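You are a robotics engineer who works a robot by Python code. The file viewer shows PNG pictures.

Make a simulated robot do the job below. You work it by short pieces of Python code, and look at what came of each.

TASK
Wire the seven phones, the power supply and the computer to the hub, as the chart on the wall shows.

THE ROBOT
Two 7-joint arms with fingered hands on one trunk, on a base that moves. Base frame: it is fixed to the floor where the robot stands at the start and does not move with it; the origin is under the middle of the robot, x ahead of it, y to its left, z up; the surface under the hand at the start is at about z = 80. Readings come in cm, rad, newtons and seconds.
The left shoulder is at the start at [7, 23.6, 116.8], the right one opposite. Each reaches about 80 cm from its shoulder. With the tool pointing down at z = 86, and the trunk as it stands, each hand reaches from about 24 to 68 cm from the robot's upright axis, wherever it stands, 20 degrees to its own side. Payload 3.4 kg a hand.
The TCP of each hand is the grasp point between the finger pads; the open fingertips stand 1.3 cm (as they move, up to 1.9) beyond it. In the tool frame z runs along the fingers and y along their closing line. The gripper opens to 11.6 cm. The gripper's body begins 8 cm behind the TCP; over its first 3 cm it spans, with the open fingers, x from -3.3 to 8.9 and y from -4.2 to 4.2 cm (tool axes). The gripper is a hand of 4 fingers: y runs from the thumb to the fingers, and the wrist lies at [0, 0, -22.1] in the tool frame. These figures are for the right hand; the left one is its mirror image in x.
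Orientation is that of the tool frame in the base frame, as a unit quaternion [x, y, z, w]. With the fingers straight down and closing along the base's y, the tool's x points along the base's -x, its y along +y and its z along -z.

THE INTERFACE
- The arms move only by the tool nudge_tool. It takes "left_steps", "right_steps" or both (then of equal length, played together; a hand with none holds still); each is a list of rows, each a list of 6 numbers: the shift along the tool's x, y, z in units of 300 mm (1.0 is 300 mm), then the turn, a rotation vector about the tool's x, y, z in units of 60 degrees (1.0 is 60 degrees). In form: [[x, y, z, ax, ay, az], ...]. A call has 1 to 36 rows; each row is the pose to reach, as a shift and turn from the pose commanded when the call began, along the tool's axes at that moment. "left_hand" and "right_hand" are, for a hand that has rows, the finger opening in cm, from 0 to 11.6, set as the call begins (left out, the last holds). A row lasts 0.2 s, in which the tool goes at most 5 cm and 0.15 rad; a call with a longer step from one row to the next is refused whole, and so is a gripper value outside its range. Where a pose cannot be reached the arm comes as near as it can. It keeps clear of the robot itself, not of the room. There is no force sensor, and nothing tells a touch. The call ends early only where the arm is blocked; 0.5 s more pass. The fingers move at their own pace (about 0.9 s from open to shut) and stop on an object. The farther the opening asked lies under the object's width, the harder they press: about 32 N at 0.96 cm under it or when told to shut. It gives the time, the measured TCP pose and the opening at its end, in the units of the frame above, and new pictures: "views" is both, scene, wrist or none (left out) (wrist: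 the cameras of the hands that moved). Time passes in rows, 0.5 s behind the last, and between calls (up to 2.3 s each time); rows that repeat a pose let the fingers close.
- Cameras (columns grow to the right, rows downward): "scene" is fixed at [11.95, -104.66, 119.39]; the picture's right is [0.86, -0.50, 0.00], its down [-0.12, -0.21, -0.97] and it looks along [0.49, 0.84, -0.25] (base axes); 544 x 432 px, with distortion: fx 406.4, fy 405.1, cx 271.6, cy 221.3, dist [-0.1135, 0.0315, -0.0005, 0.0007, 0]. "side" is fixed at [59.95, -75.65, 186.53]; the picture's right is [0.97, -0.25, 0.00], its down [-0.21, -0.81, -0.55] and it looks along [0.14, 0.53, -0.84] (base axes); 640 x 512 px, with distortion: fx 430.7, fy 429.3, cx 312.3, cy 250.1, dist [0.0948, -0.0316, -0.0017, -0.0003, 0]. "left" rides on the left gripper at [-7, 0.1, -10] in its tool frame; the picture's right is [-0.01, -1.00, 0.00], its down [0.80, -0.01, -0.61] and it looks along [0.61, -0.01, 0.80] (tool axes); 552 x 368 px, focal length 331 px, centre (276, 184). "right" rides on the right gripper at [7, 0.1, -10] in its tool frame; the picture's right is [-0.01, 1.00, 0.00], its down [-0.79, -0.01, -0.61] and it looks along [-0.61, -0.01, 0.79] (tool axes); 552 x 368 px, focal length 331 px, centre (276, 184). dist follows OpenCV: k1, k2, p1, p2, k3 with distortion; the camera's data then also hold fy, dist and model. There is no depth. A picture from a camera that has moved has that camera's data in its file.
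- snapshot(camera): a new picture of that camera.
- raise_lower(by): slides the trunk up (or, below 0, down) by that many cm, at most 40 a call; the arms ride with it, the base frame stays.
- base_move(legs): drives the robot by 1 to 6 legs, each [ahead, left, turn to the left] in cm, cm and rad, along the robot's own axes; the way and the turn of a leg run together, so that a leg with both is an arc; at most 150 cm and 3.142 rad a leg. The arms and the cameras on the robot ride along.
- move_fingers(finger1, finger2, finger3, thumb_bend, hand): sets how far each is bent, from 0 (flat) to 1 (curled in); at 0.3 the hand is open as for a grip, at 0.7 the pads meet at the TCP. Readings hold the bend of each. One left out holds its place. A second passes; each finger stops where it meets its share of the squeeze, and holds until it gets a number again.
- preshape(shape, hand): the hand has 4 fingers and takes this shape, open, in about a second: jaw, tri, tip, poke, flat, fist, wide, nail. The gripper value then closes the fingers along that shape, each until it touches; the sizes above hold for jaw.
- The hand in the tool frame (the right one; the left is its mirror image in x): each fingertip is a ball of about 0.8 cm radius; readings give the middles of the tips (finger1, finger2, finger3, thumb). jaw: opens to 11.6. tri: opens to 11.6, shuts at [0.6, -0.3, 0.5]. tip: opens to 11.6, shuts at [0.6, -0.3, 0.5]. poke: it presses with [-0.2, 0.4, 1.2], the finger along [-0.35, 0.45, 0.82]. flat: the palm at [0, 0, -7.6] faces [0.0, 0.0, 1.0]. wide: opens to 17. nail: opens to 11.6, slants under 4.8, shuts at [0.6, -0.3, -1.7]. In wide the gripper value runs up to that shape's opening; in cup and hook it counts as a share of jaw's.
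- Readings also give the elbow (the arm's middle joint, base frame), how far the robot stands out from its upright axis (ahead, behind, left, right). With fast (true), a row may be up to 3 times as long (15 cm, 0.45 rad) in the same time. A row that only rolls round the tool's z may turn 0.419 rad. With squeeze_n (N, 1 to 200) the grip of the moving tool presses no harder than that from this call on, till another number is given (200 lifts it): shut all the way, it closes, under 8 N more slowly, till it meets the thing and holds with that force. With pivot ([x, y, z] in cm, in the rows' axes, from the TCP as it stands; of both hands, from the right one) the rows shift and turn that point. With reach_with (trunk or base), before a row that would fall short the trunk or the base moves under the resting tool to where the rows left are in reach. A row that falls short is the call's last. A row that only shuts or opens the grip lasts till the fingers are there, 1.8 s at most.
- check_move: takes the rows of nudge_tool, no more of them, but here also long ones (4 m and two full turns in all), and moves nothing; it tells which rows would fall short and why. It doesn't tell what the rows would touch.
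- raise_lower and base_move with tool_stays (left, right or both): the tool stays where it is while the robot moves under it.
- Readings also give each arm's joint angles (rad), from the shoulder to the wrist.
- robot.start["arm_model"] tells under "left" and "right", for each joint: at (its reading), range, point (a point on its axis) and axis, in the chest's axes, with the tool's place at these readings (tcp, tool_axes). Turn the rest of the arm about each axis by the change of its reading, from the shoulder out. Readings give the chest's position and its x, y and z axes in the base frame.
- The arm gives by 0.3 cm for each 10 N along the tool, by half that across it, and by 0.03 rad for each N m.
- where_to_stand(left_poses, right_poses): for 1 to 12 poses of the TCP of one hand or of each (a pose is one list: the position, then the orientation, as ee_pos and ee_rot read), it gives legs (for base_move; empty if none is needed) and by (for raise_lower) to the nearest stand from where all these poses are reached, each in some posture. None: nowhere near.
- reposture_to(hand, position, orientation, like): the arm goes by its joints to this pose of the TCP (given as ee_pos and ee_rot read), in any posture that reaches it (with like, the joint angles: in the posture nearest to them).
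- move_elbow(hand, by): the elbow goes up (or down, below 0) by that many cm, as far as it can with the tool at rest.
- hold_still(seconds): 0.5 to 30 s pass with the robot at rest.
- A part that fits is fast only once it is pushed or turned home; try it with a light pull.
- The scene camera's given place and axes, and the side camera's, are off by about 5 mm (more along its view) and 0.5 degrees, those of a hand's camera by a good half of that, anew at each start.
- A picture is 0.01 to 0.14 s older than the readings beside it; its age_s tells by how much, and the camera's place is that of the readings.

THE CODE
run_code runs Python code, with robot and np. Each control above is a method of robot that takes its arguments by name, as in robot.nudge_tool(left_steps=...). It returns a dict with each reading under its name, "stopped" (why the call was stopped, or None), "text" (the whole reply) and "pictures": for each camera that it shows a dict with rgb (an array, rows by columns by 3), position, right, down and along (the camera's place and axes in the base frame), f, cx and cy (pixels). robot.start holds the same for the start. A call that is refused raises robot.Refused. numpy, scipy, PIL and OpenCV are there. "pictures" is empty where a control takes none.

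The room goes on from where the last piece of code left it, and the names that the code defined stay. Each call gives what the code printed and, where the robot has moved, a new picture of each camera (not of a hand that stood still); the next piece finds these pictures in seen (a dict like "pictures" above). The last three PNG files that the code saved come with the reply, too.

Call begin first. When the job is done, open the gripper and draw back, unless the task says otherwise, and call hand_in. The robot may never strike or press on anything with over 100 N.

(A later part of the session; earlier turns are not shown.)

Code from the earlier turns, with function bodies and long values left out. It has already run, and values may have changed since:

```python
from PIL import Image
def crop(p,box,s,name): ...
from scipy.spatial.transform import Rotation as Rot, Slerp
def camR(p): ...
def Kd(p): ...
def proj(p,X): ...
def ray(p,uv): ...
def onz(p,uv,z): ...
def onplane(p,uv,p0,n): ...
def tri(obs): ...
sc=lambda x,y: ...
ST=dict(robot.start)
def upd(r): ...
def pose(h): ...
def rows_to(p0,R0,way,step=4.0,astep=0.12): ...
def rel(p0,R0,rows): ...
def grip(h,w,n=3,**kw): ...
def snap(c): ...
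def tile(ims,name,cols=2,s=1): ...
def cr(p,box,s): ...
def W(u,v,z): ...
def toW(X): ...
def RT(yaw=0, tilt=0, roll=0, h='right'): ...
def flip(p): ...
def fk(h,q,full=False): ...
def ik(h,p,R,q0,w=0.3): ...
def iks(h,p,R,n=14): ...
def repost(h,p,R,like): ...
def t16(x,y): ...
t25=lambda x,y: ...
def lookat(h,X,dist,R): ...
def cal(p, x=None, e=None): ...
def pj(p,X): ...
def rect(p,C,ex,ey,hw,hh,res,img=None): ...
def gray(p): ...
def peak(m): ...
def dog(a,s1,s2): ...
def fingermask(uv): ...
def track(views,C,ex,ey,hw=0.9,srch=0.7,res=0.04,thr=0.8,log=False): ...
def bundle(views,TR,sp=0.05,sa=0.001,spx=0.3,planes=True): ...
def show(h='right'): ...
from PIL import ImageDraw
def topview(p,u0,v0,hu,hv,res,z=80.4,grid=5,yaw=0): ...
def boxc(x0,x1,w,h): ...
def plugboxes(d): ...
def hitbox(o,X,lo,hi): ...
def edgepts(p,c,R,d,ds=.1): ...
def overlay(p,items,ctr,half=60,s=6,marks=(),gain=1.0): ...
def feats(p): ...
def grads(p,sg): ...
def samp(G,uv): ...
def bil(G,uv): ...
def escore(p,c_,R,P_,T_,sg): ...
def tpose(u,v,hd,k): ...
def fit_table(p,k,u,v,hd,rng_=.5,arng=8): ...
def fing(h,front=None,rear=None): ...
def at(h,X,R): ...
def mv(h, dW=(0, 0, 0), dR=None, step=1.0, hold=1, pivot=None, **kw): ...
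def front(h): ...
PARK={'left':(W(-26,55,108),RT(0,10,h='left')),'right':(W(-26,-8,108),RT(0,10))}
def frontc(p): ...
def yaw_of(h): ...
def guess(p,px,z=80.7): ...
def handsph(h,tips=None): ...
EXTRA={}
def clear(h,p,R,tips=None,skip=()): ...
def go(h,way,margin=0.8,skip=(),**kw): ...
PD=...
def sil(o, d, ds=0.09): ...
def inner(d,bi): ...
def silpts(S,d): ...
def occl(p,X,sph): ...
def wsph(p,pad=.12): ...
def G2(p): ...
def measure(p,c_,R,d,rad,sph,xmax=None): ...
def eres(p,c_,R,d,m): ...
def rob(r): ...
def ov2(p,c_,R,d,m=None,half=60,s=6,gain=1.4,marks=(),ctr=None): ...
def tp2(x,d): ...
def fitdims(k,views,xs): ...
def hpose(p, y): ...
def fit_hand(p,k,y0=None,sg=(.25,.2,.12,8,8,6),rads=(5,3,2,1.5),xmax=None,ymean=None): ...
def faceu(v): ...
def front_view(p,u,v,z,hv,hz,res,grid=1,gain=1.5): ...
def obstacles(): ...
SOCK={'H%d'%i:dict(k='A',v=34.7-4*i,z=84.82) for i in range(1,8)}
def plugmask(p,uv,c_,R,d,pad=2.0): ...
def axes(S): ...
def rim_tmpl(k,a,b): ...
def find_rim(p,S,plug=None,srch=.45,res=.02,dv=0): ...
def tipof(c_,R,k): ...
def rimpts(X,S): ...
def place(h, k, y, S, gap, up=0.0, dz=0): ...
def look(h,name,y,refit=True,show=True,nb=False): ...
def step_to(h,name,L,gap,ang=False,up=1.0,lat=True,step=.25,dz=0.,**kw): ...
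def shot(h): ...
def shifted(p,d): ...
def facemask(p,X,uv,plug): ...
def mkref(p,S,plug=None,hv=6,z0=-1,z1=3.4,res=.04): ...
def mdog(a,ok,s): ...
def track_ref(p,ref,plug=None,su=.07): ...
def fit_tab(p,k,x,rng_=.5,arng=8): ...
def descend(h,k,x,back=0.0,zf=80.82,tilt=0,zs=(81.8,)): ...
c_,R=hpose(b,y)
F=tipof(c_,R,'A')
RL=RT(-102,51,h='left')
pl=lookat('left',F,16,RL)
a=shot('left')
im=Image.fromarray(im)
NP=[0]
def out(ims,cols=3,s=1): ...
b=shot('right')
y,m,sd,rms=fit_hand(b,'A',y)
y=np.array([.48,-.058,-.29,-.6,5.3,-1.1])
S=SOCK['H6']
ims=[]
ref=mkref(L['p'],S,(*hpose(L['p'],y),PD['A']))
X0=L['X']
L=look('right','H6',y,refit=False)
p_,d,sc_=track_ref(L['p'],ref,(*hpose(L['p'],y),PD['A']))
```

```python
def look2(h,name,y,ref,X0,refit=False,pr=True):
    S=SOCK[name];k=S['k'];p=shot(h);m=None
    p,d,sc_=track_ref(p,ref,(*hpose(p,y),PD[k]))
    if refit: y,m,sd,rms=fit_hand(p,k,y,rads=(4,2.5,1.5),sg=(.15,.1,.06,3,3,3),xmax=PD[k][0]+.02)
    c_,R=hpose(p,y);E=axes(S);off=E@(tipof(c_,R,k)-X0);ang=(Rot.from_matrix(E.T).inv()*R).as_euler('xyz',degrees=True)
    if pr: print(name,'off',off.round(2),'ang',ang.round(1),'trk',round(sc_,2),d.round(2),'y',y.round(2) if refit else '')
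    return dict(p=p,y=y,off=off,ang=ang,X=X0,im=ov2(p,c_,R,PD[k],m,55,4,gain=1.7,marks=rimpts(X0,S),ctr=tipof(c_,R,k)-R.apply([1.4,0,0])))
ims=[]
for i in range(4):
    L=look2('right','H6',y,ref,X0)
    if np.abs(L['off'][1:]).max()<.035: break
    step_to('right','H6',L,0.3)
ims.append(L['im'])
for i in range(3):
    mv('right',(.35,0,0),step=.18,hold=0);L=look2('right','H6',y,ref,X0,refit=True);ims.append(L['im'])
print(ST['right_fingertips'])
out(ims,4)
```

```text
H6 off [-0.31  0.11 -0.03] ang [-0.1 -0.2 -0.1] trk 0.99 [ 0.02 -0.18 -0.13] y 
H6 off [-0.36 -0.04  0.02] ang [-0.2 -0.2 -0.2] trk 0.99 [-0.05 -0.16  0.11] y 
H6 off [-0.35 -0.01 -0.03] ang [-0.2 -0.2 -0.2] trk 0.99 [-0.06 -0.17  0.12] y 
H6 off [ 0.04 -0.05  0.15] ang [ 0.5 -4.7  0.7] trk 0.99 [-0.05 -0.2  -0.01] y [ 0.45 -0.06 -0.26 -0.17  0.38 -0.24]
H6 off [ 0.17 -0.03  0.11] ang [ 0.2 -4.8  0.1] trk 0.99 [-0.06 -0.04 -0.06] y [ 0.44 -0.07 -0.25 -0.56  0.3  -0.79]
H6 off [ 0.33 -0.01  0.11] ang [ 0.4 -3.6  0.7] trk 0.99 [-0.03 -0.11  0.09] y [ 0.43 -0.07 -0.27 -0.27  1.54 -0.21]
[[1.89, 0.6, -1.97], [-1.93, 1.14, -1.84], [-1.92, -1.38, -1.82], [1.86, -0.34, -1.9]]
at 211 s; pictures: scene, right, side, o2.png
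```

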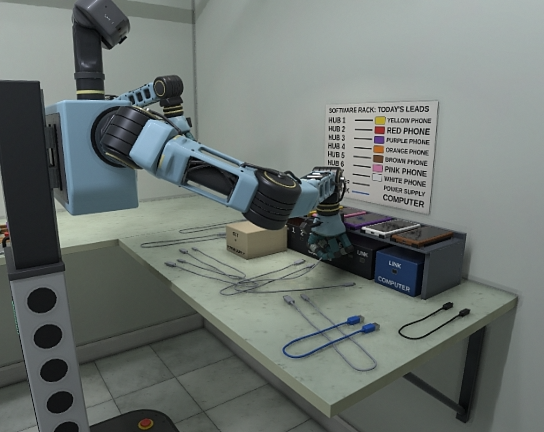

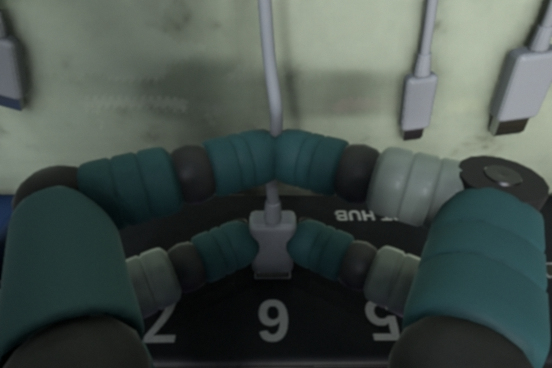

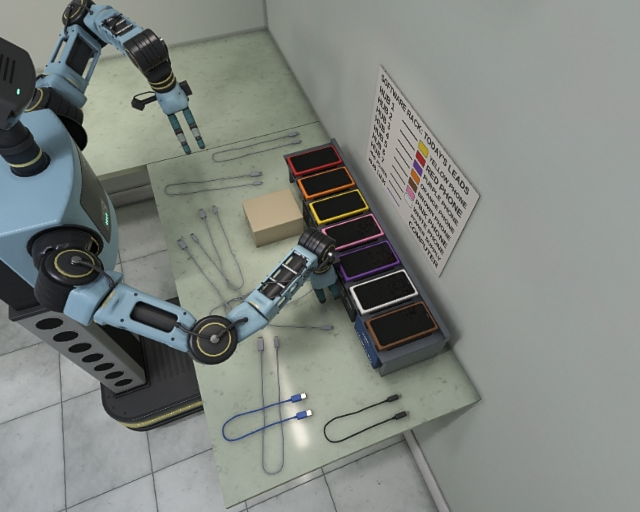

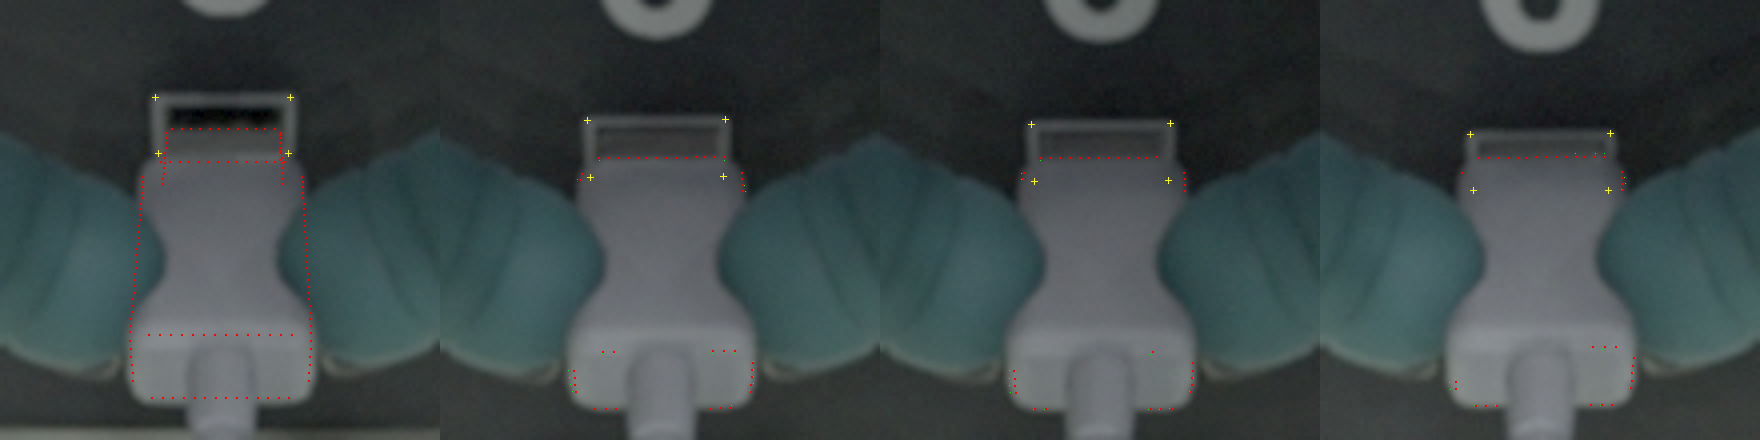

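```python
ims=[]
for i in range(4):
    mv('right',(.25,0,0),step=.13,hold=0);L=look2('right','H6',y,ref,X0);ims.append(L['im'])
    if L['off'][0]>.85: break
print(ST['right_fingertips'],clear('right',*pose('right'),skip=('phones',)))
out(ims,4)
```

```text
H6 off [ 0.77  0.   -0.  ] ang [ 0.1 -0.1  0. ] trk 0.99 [ 0.04 -0.16  0.05] y 
H6 off [ 0.93 -0.01  0.02] ang [-0.  -0.1  0. ] trk 0.99 [-0.1   0.   -0.15] y 
[[1.89, 0.6, -1.97], [-1.93, 1.14, -1.84], [-1.92, -1.38, -1.82], [1.86, -0.34, -1.9]] (np.float64(0.52), 'shelf')
at 212 s; pictures: scene, right, side, o3.png
```

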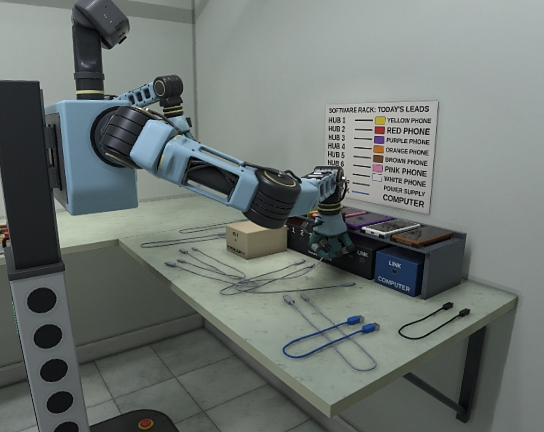

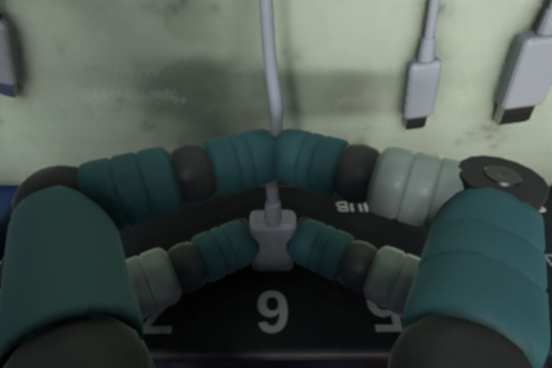

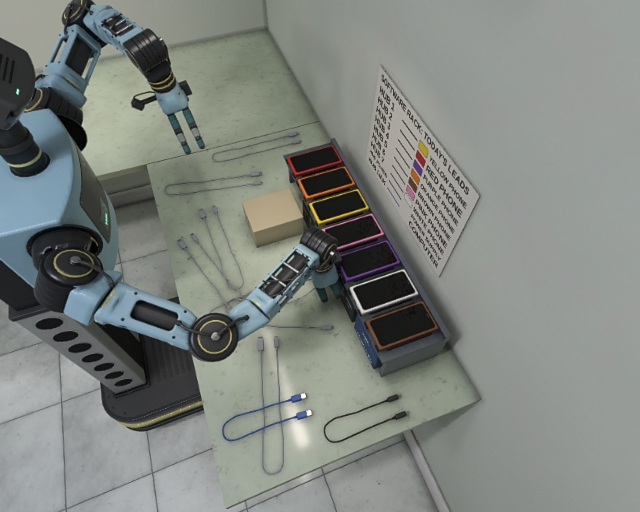

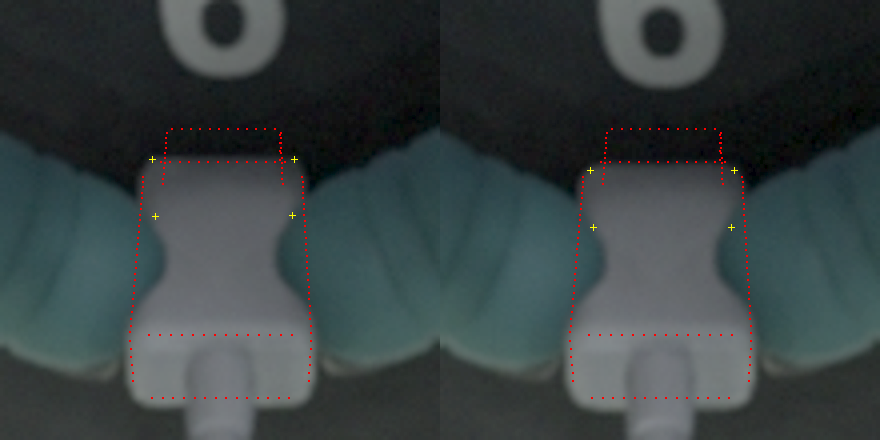

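```python
mv('right',(-.25,0,0),step=.25,hold=0);L=look2('right','H6',y,ref,X0);ims=[L['im']]
grip('right',0,3,squeeze_n=3)
mv('right',(-.5,0,0),step=.25,hold=0);L=look2('right','H6',y,ref,X0);ims.append(L['im'])
grip('right',2.5,3)
L=look2('right','H6',y,ref,X0);ims.append(L['im'])
mv('right',(-1.5,0,2.5),step=1)
p=shot('right');p,d,sc_=track_ref(p,ref,None);print(d,sc_)
def seated(S,X0,k): 
    Rs=Rot.from_matrix(axes(S).T);return X0-Rs.apply([PD[k][0],0,0]),Rs
ims.append(ov2(p,*seated(S,X0,'A'),PD['A'],None,55,4,gain=1.7))
out(ims,4)
```

```text
H6 off [ 0.89  0.01 -0.  ] ang [ 0.1 -0.2 -0.1] trk 0.99 [-0.09 -0.03  0.05] y 
H6 off [ 0.68  0.02 -0.02] ang [ 0.2  0.  -0.1] trk 0.99 [-0.01 -0.1   0.08] y 
H6 off [ 0.48  0.01 -0.12] ang [ 0.1  0.1 -0.1] trk 0.98 [-0.07 -0.08  0.02] y 
[ 0.235 -0.079 -0.1  ] 0.8614328916479954
at 218 s; pictures: scene, right, side, o4.png
```

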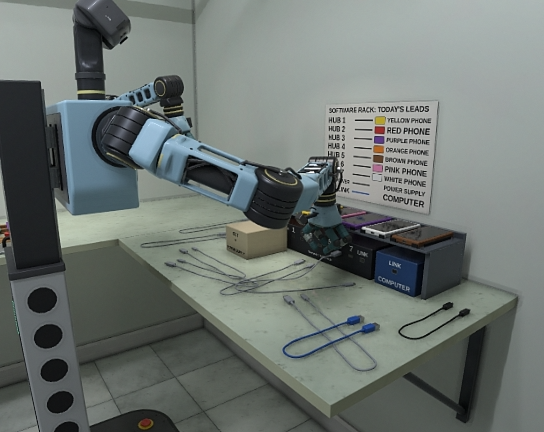

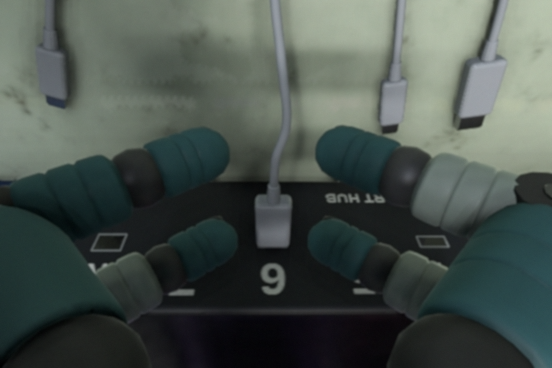

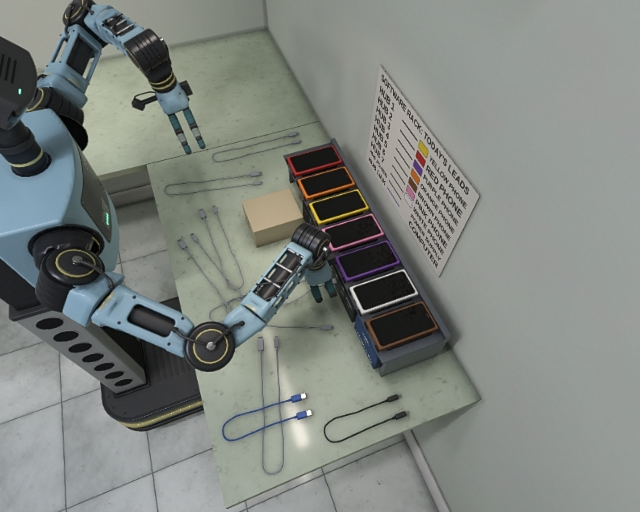

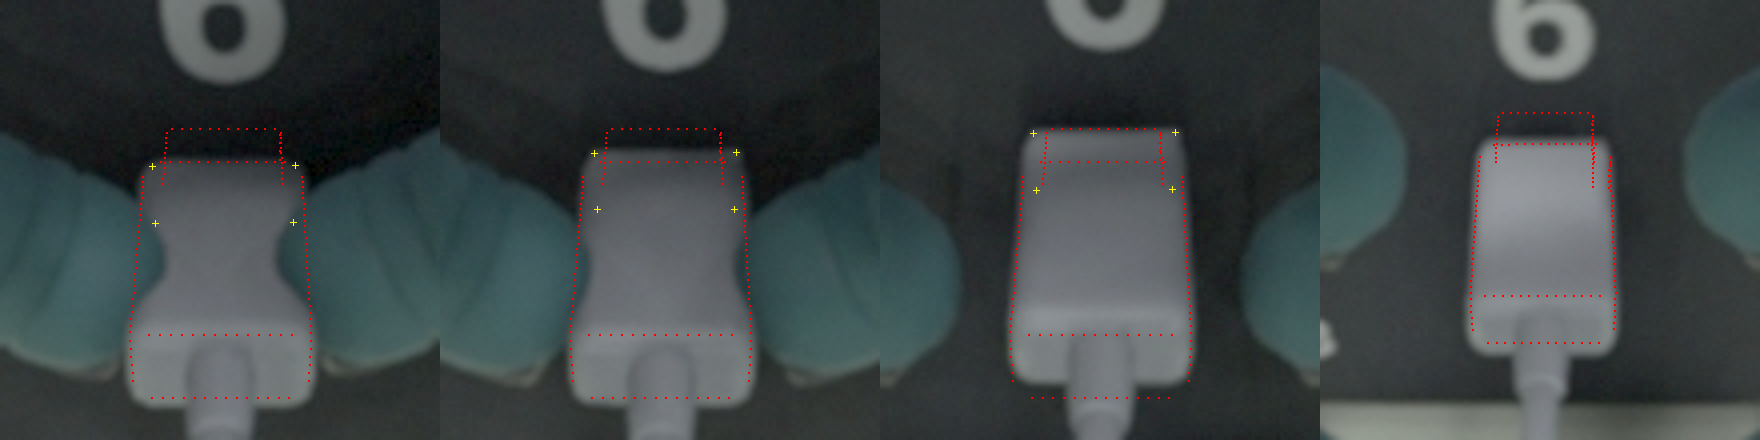

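```python
DONE={}
def mark_done(n):
    S=SOCK[n];d=PD[S['k']];DONE[n]=1
    EXTRA['plug_'+n]=([S['u']-2*d[0]-.8,S['v']-d[1],S['z']-d[2]],[S['u'],S['v']+d[1],S['z']+d[2]])
mark_done('H6')
def travel(h,X,R,zs=90,step=4,**kw):
    f=front(h);Xw=toW(X);R1=pose(h)[1];way=[]
    z=max(zs,Xw[2])
    if np.hypot(*(f-Xw)[:2])>4:
        if f[2]<z-.5: way.append(at(h,W(min(f[0],-6) if f[2]<93 else f[0],f[1],z),R1))
        way.append(at(h,W(min(Xw[0],-6) if z<95 else Xw[0],Xw[1],z),R))
    way.append(at(h,X,R));return go(h,way,step=step,hold=2,quiet=True,**kw)
def hover(h,k,u,v,hd,z=83.6,rng_=.8,arng=12,zs=90,op=3.2,**kw):
    a=np.radians(hd)
    travel(h,W(u-1.2*np.cos(a),v-1.2*np.sin(a),z),RT(hd,0,h=h),zs,hand=op,**kw)
    p=shot(h);x,m,s=fit_tab(p,k,(u,v,hd),rng_,arng);print('hover',x.round(2),round(s,2),len(m[0]))
    return x,p,ov2(p,*tp2(x,PD[k]),PD[k],m,90,3)
YZ={'A':-.43,'C':-.53,'B':-.25,'P':-.35}
def grab(h,k,x,back=.35,sq=(14,32),lift=(0,0,3),op=None,zf=80.75):
    grip(h,op or 2*PD[k][1]+.9,3)
    x=descend(h,k,x,back=back,zf=zf,zs=(82.6,81.7) if np.hypot(*(front(h)[:2]-x[:2]))>1.0 else (81.7,))
    grip(h,0,6,squeeze_n=5);p=shot(h)
    y,m,sd,rms=fit_hand(p,k,[back,0,YZ[k]+zf*0,0,0,0]);print(' closed',y.round(2),round(rms,2),round(frontc(p)[2],2));ims=[ov2(p,*hpose(p,y),PD[k],m,55,4)]
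    mv(h,lift,step=.8)
    for s_ in sq: grip(h,0,4,squeeze_n=s_)
    p=shot(h);y,m,sd,rms=fit_hand(p,k,y);print(' held',y.round(2),round(rms,2),ST[h+'_fingertips']);ims.append(ov2(p,*hpose(p,y),PD[k],m,55,4))
    return y,ims
mv('right',(-3,0,2),step=2)
d=snap('side');out([topview(d,-20,10,23,40,.07)])
x,p,im=hover('right','C',-8.3,0,-18,rng_=1.2)
out([im])
```

```text
hover [ -7.43   0.79 -18.41] 0.5 106
at 220 s; pictures: scene, right, side, o5.png, o6.png
```

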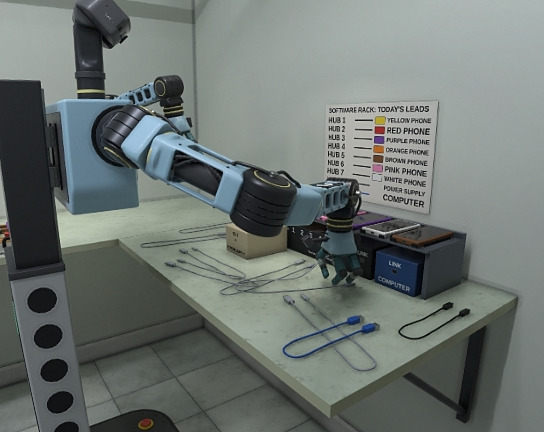

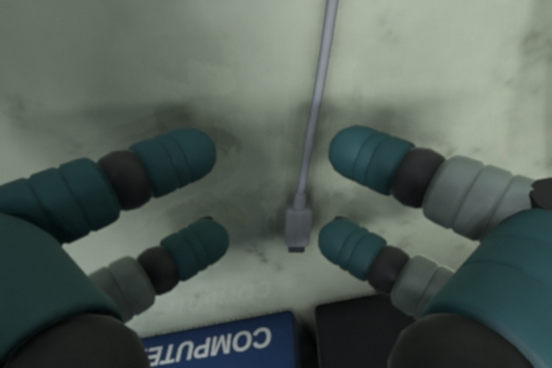

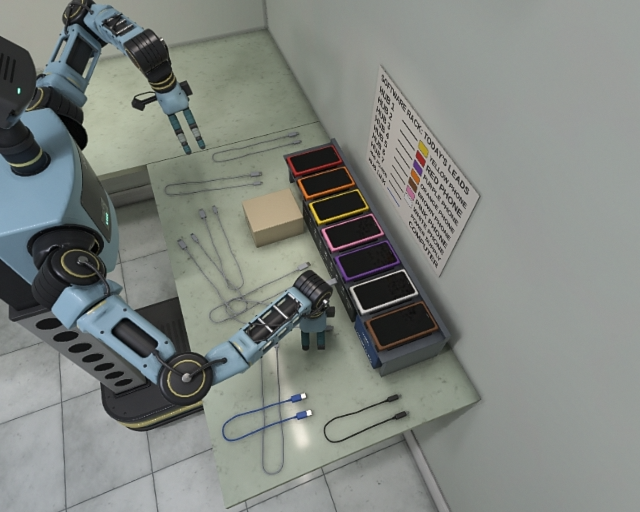

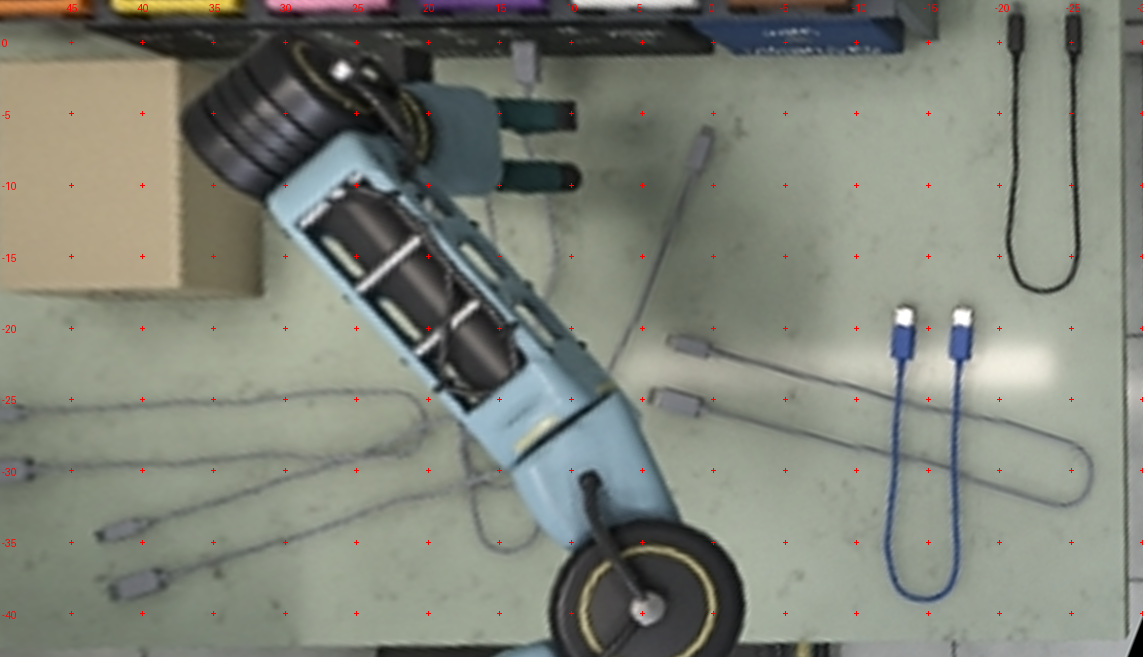

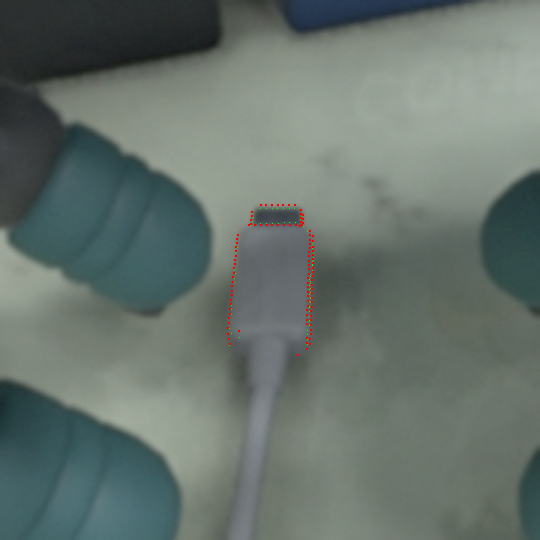

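```python
y,ims=grab('right','C',x,back=.1,lift=(-2,0,3))
out(ims,2,1.5)
```

```text
plug [ -7.4    0.79 -17.79] 0.47 82 move [ 2.16  0.42 -0.5 ] 0.1
 plug [ -7.4    0.7  -17.98] 0.38 110 move [ 0.05 -0.06 -1.16] 0.4
 plug [ -7.33   0.67 -18.5 ] 0.5 82 move [ 0.22 -0.04 -1.03] 0.4
 closed [ 0.05 -0.02 -0.52 -0.29  2.55 -0.7 ] 0.13 80.7
 held [-0.06 -0.01 -0.53  1.42  5.66 -1.04] 0.66 [[1.86, 0.74, -1.82], [-1.87, 1.07, -1.64], [-1.89, -1.06, -1.66], [1.89, -0.63, -1.78]]
at 231 s; pictures: scene, right, side, o7.png
```

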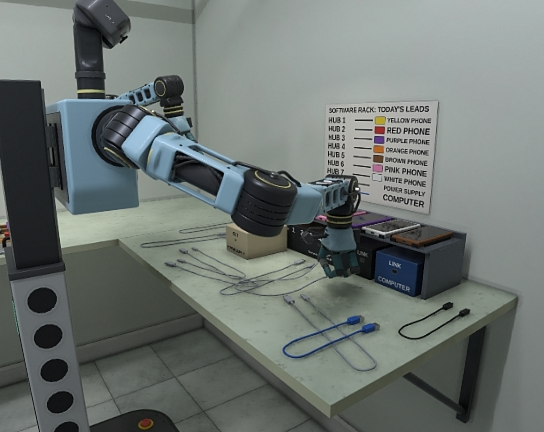

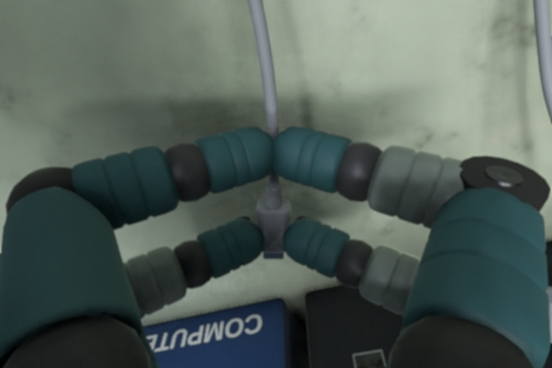

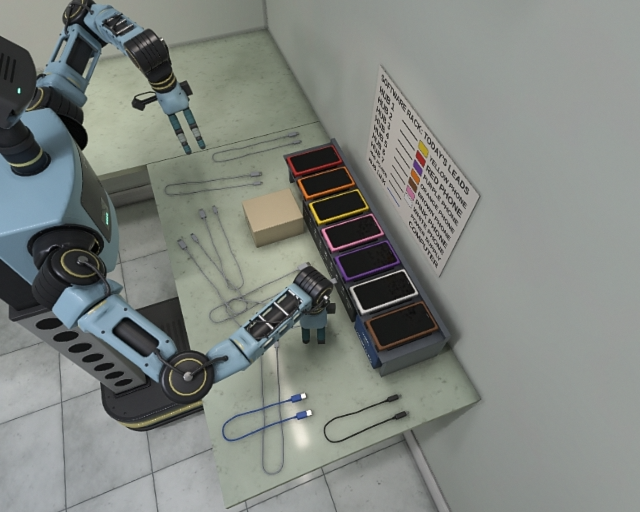

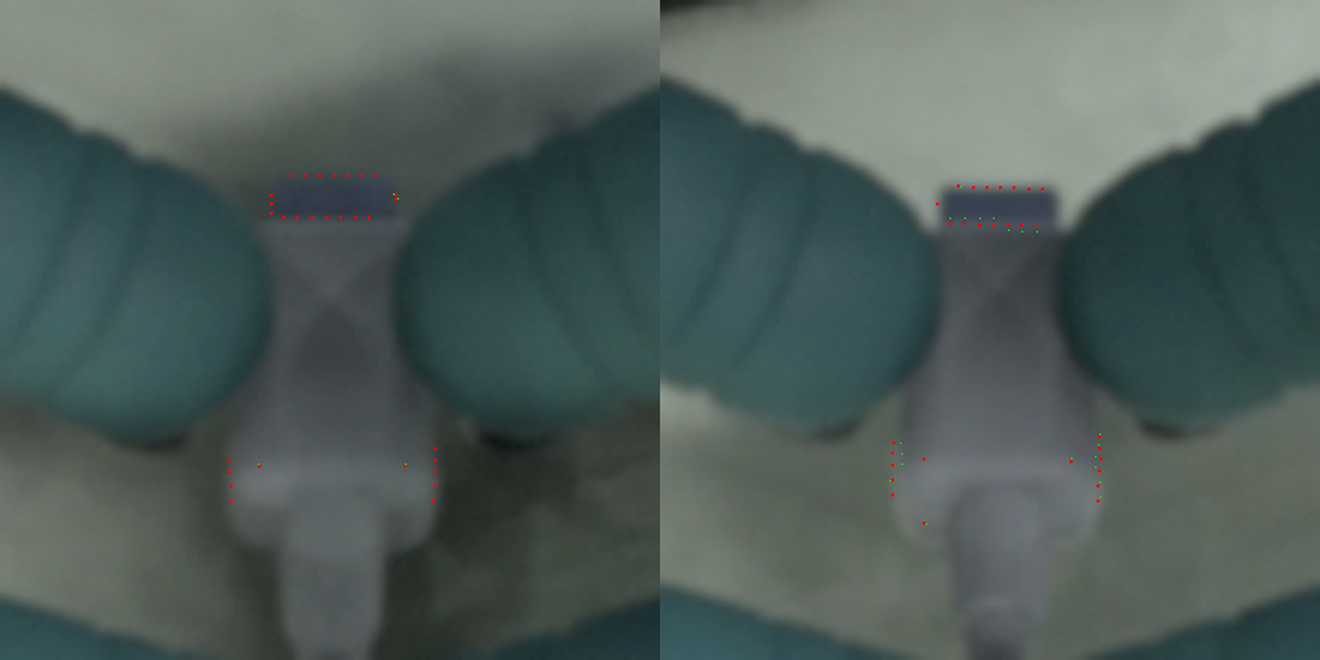

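```python
_sil=sil
def sil(o,d,ds=.09):
    S=_sil(o,d,ds);S=np.c_[S,np.zeros((len(S),3))];b=inner(d,0);ex=[]
    for i in range(8):
        q=np.sign(b[i]);v=b[i]-o;v/=np.linalg.norm(v);e1=np.cross(v,[0,0,1]);e1/=np.linalg.norm(e1);e2=np.cross(v,e1)
        for a in np.arange(0,2*np.pi,np.radians(22.5)):
            n=np.cos(a)*e1+np.sin(a)*e2
            if (n*q).min()>.02: ex.append([0,i,i,0,*n,1,*np.cross(v,n)])
    return np.r_[S,np.array(ex).reshape(-1,11)]
def silpts(S,d):
    B=np.array([inner(d,0),inner(d,1)]);bi,i,j=S[:,:3].T.astype(int);s=S[:,3:4]
    t=B[bi,j]-B[bi,i];T_=t+S[:,8:11]
    return B[bi,i]+s*t+S[:,4:7]*np.where(bi==0,d[6],d[7])[:,None],T_/np.linalg.norm(T_,axis=1)[:,None]
def measure(p,c_,R,d,rad,sph,xmax=None):
    o=R.inv().apply(p['position']-c_);S=sil(o,d);P_,T_=silpts(S,d)
    ok=np.ones(len(S),bool);e=.05
    ok&=~((S[:,0]==1)&(hitbox(o,P_,-d[:3]+e,d[:3]-e)|(P_[:,0]<d[0]+.05)))
    ok&=~((S[:,0]==0)&hitbox(o,P_,np.array([d[0],-d[4],-d[5]]),np.array([d[0]+d[3],d[4],d[5]]))&(o[0]>0))
    rr=.34 if d[1]>.7 else .3
    ok&=~hitbox(o,P_,np.array([-d[0]-3,-rr,-rr]),np.array([-d[0]+.03,rr,rr]))
    if xmax is not None: ok&=P_[:,0]<xmax
    if o[0]<-5 and abs(o[1])<3: ok&=(S[:,7]>.8)
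    X=c_+R.apply(P_);ok&=~occl(p,X,sph)
    S,X,T_=S[ok],X[ok],T_[ok];uv=pj(p,X);t=pj(p,X+.01*R.apply(T_))-uv;t/=np.linalg.norm(t,axis=1)[:,None]+1e-9;n=np.c_[-t[:,1],t[:,0]]
    ks=np.arange(-rad,rad+.01,.25);M=np.zeros((len(S),len(ks)));tw=np.where(S[:,1]==S[:,2],.3,1)[:,None]
    for a,k in enumerate(ks):
        g=sum(bil(G2(p),uv+k*n+w*t*tw) for w in(-1,0,1))/3;M[:,a]=np.linalg.norm(g[:,:3]*n[:,:1]+g[:,3:]*n[:,1:],axis=1)
    lm=np.zeros_like(M);lm[:,1:-1]=M[:,1:-1]*(M[:,1:-1]>=M[:,:-2])*(M[:,1:-1]>=M[:,2:])
    a=np.argmax(lm*np.exp(-.5*(ks/(rad*.8))**2),1);mg=lm[np.arange(len(a)),a];ok=mg>1.5
    return S[ok],(uv+ks[a][:,None]*n)[ok],n[ok],(S[:,7]*np.sqrt(np.clip(mg/8,0,1)))[ok]
def wsph(p,pad=.02):
    S=handsph(p['h'],p['tips'])[:24];return np.c_[p['tp']+p['tR'].apply(S[:,:3]),S[:,3]+pad]
go('right',at('right',W(-19,8,91),RT(-12,5)),step=2,hold=1,quiet=True)
b=shot('right');y,m,sd,rms=fit_hand(b,'C',y);print(y,sd,rms)
c_,R=hpose(b,y);F=tipof(c_,R,'C')
RL=RT(-102,50,h='left');pl=lookat('left',F,20.5,RL);print(clear('left',pl,RL))
go('left',[(W(-20,32,100),RT(-80,35,h='left')),(pl,RL)],hold=2,quiet=True)
a=shot('left');print(R.inv().apply(a['position']-F))
def sideview(a,c_,R,k):
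    im,uv=rect(a,c_+R.apply([1.5,PD[k][4],0]),-R.apply([1,0,0]),-R.apply([0,0,1]),2,1.2,.004)
    im=Image.fromarray(im);d=ImageDraw.Draw(im)
    for xx in np.arange(0,3.1,.25):
        for zz in np.arange(-1,1.1,.25): X,Y=500-(xx-1.5)/.004,300-zz/.004;d.ellipse([X-1,Y-1,X+1,Y+1],fill=(255,0,0))
        d.text((500-(xx-1.5)/.004-8,2),'%g'%xx,fill=(255,0,0))
    return np.array(im)
out([sideview(a,c_,R,'C'),ov2(b,c_,R,PD['C'],m,50,6)])
A3,B3=a,b
```

```text
[ 0.022 -0.016 -0.51   1.526  7.366 -0.594] [0.137 0.08  0.112 6.902 7.305 4.789] 0.39055539446387166
(np.float64(2.49), 'other')
[-0.6   20.621  0.309]
at 238 s; pictures: scene, right, left, side
```

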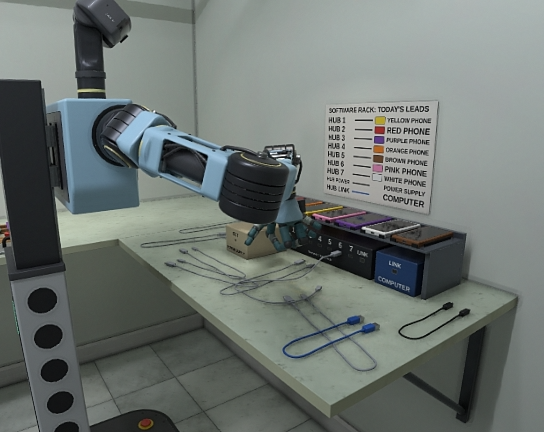

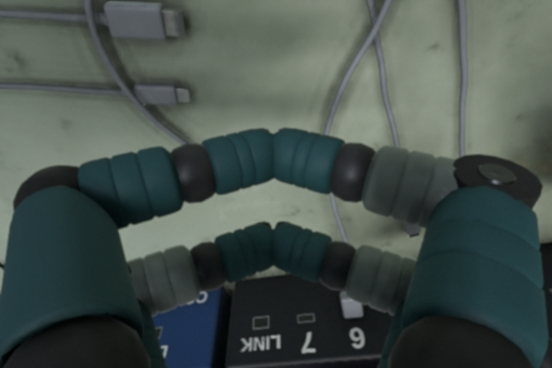

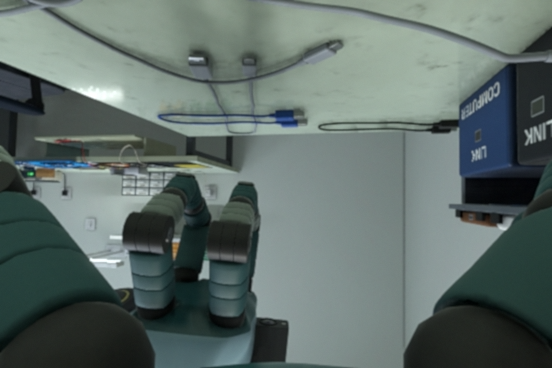

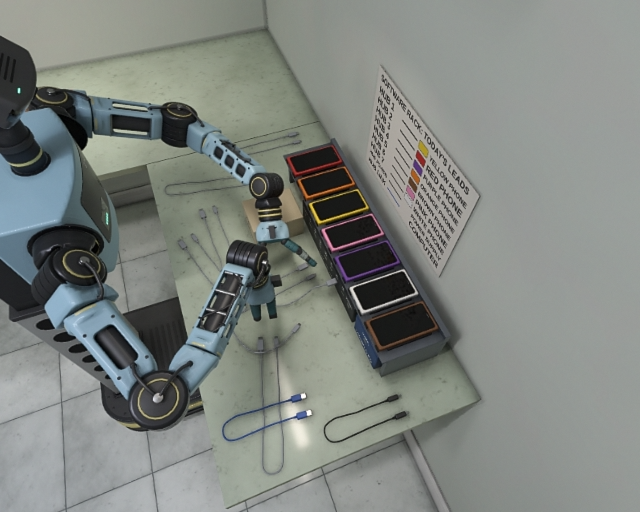

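```python
go('left',[(W(-20,34,102),RT(-80,35,h='left')),PARK['left']],quiet=True)
go('right',at('right',W(-22,3,92),RT(20,-5)),hand=8,hold=2,quiet=True)
p=shot('right');out([topview(p,-16,4,10,12,.03,z=80.5,grid=2)])
```

```text
at 244 s; pictures: scene, right, left, side, o9.png
```

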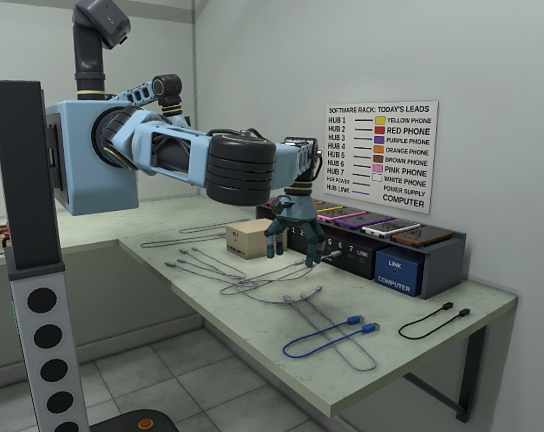

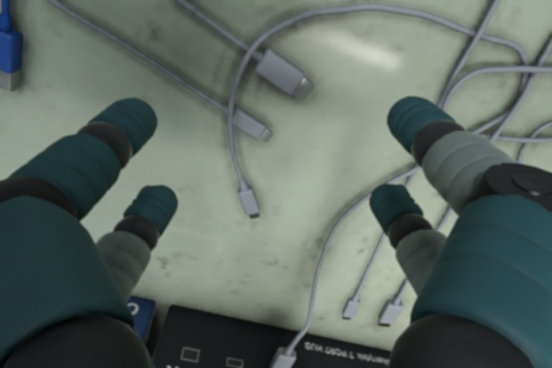

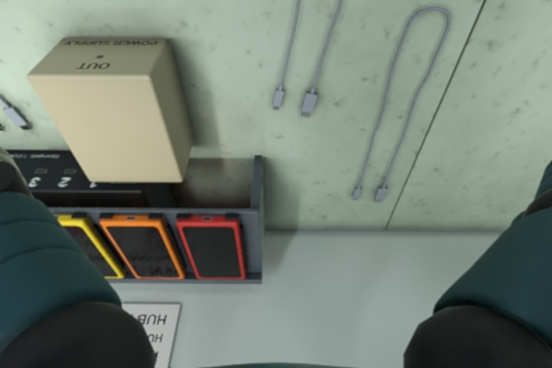

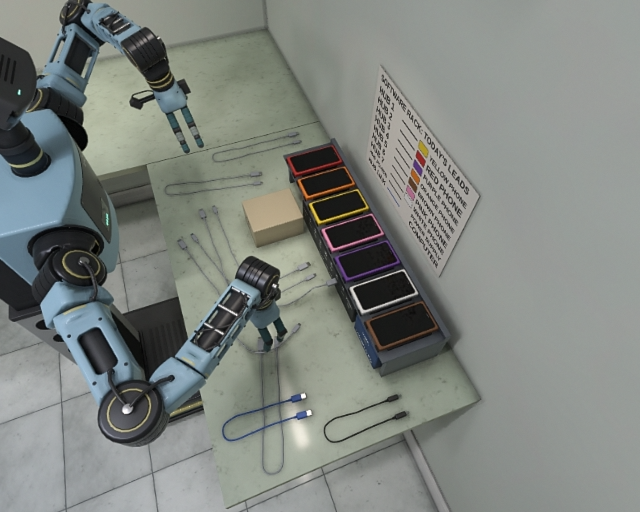

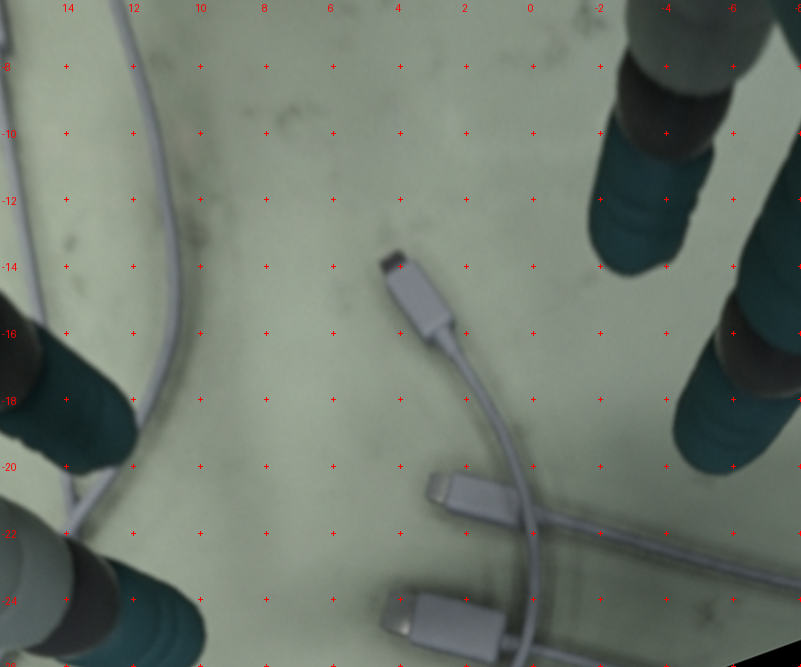

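```python
x,p,im=hover('right','C',-15.1,3.45,32,rng_=.5,arng=8)
y,ims=grab('right','C',x,back=.1,lift=(0,0,3.2),sq=(10,))
fing('right',0.58);p=shot('right');print(ST['right_fingertips'],ST['right_bend'])
y1,m,sd,rms=fit_hand(p,'C',y);print(y1,sd,rms);ims.append(ov2(p,*hpose(p,y1),PD['C'],m,55,4))
out(ims,3,1.3)
```

```text
Traceback (most recent call last):
  File "code48", line 2, in <module>
    x,p,im=hover('right','C',-15.1,3.45,32,rng_=.5,arng=8)
           ~~~~~^^^^^^^^^^^^^^^^^^^^^^^^^^^^^^^^^^^^^^^^^^
  File "code44", line 16, in hover
    travel(h,W(u-1.2*np.cos(a),v-1.2*np.sin(a),z),RT(hd,0,h=h),zs,hand=op,**kw)
    ~~~~~~^^^^^^^^^^^^^^^^^^^^^^^^^^^^^^^^^^^^^^^^^^^^^^^^^^^^^^^^^^^^^^^^^^^^^
  File "code44", line 13, in travel
    way.append(at(h,X,R));return go(h,way,step=step,hold=2,quiet=True,**kw)
                                 ~~^^^^^^^^^^^^^^^^^^^^^^^^^^^^^^^^^^^^^^^^
  File "code26", line 37, in go
    if cs[i][0]<min(margin,c0-.05): raise RuntimeError('too close %s at %s'%(cs[i],toW(rows[i][0])))
                                    ^^^^^^^^^^^^^^^^^^^^^^^^^^^^^^^^^^^^^^^^^^^^^^^^^^^^^^^^^^^^^^^^
RuntimeError: too close (np.float64(0.64), 'table') at [-17.729   1.807  81.95 ]
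at 244 s; pictures: none, as the robot has not moved
```

```python
def hover(h,k,u,v,hd,z=83.6,rng_=.8,arng=12,zs=90,op=3.2,**kw):
    a=np.radians(hd)
    if ST[h+'_shape']!='nail': upd(robot.preshape(shape='nail',hand=h))
    if abs(ST[h+'_gripper_width']-op)>.8: grip(h,op,3)
    travel(h,W(u-.8*np.cos(a),v-.8*np.sin(a),z),RT(hd,0,h=h),zs,**kw)
    p=shot(h);x,m,s=fit_tab(p,k,(u,v,hd),rng_,arng);print('hover',x.round(2),round(s,2),len(m[0]))
    return x,p,ov2(p,*tp2(x,PD[k]),PD[k],m,90,3)
x,p,im=hover('right','C',-15.1,3.45,32,rng_=.5,arng=8)
y,ims=grab('right','C',x,back=.1,lift=(0,0,3.2),sq=(10,))
fing('right',0.58);p=shot('right');print(ST['right_fingertips'],ST['right_bend'])
y1,m,sd,rms=fit_hand(p,'C',y);print(y1,sd,rms);ims.append(ov2(p,*hpose(p,y1),PD['C'],m,55,4))
out(ims,3,1.3)
```

```text
hover [-15.15   3.46  32.72] 0.62 117
 plug [-15.12   3.48  33.3 ] 0.6 113 move [ 0.32  0.77 -1.11] 1.4
 plug [-15.05   3.42  29.88] 0.8 60 move [ 0.04 -0.14 -0.92] 3.4
 plug [-15.11   3.34  32.87] 0.71 98 move [ 0.04 -0.29 -0.81] 2.9
 closed [ 0.29  0.02 -0.59 -3.77  0.81 -0.09] 0.54 80.87
 held [ 0.28  0.08 -0.63 -5.32  4.54  1.79] 0.56 [[1.85, 0.64, -1.72], [-1.83, 0.98, -1.85], [-1.89, -0.93, -1.81], [1.86, -0.62, -1.71]]
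[[1.85, 0.64, -1.72], [-1.9, 0.96, -1.28], [-1.9, -0.8, -1.37], [1.9, -0.53, -1.7]] [0.76, 0.74, 0.74, 0.56]
[ 0.188  0.096 -0.655  2.372  6.702  4.239] [0.105 0.02  0.105 3.525 1.733 0.944] 0.31235749208245794
at 258 s; pictures: scene, right, side, o10.png
```

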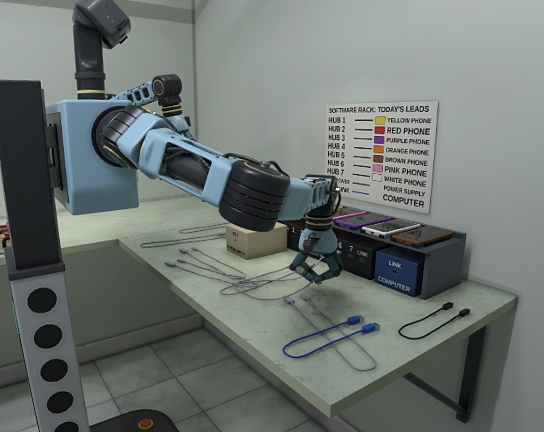

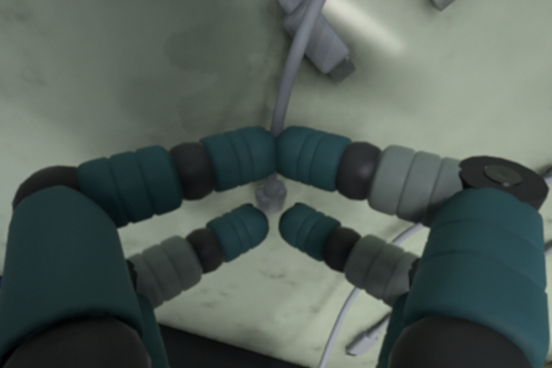

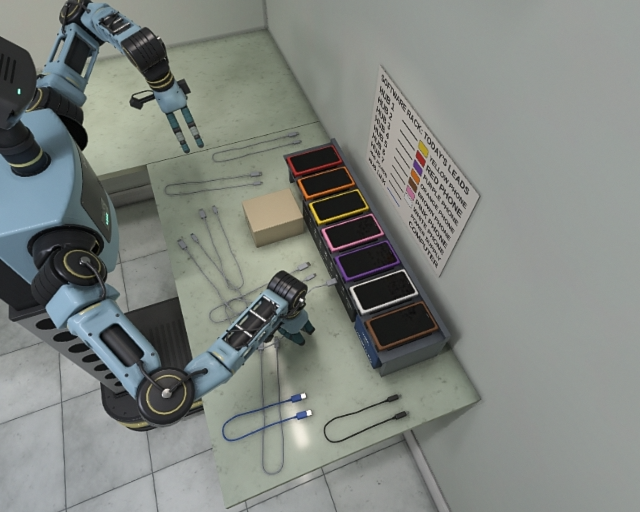

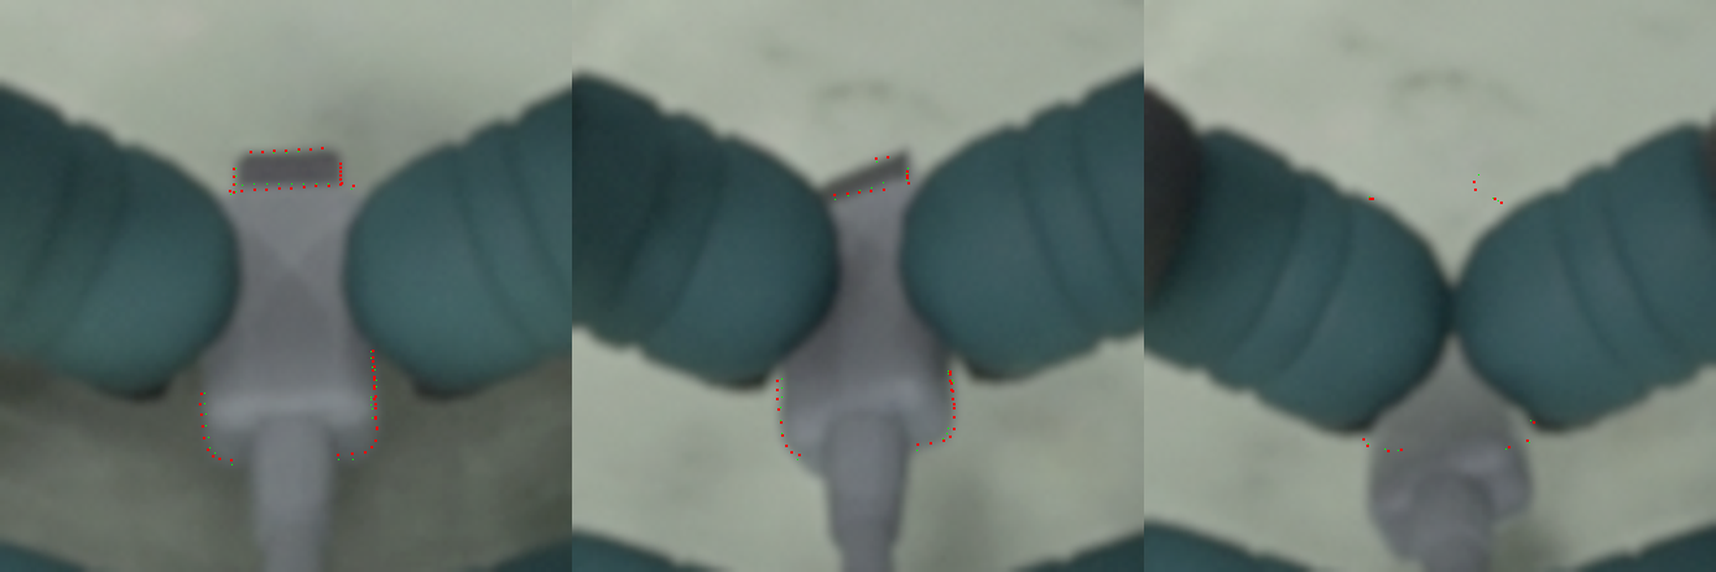

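```python
ims=[]
upd(robot.hold_still(seconds=1));print(ST['right_fingertips'],ST['right_bend']);ims.append(shot('right')['rgb'])
fing('right',0.45);print(ST['right_fingertips'],ST['right_bend']);ims.append(shot('right')['rgb'])
upd(robot.hold_still(seconds=1));print(ST['right_fingertips'],ST['right_bend']);ims.append(shot('right')['rgb'])
out([i[40:260,156:396] for i in ims],3,2.5)
```

```text
[[1.85, 0.64, -1.72], [-1.86, 2.13, 0.08], [-1.88, -2.09, 0.2], [1.9, -0.53, -1.7]] [0.76, 0.62, 0.62, 0.56]
[[1.85, 0.64, -1.72], [-1.94, 4.17, 0.45], [-1.89, -4.11, 0.38], [1.9, -0.53, -1.7]] [0.76, 0.47, 0.48, 0.56]
[[1.85, 0.64, -1.72], [-1.94, 4.45, 0.38], [-1.88, -4.41, 0.52], [1.9, -0.53, -1.7]] [0.76, 0.46, 0.45, 0.56]
at 263 s; pictures: scene, side, o11.png
```

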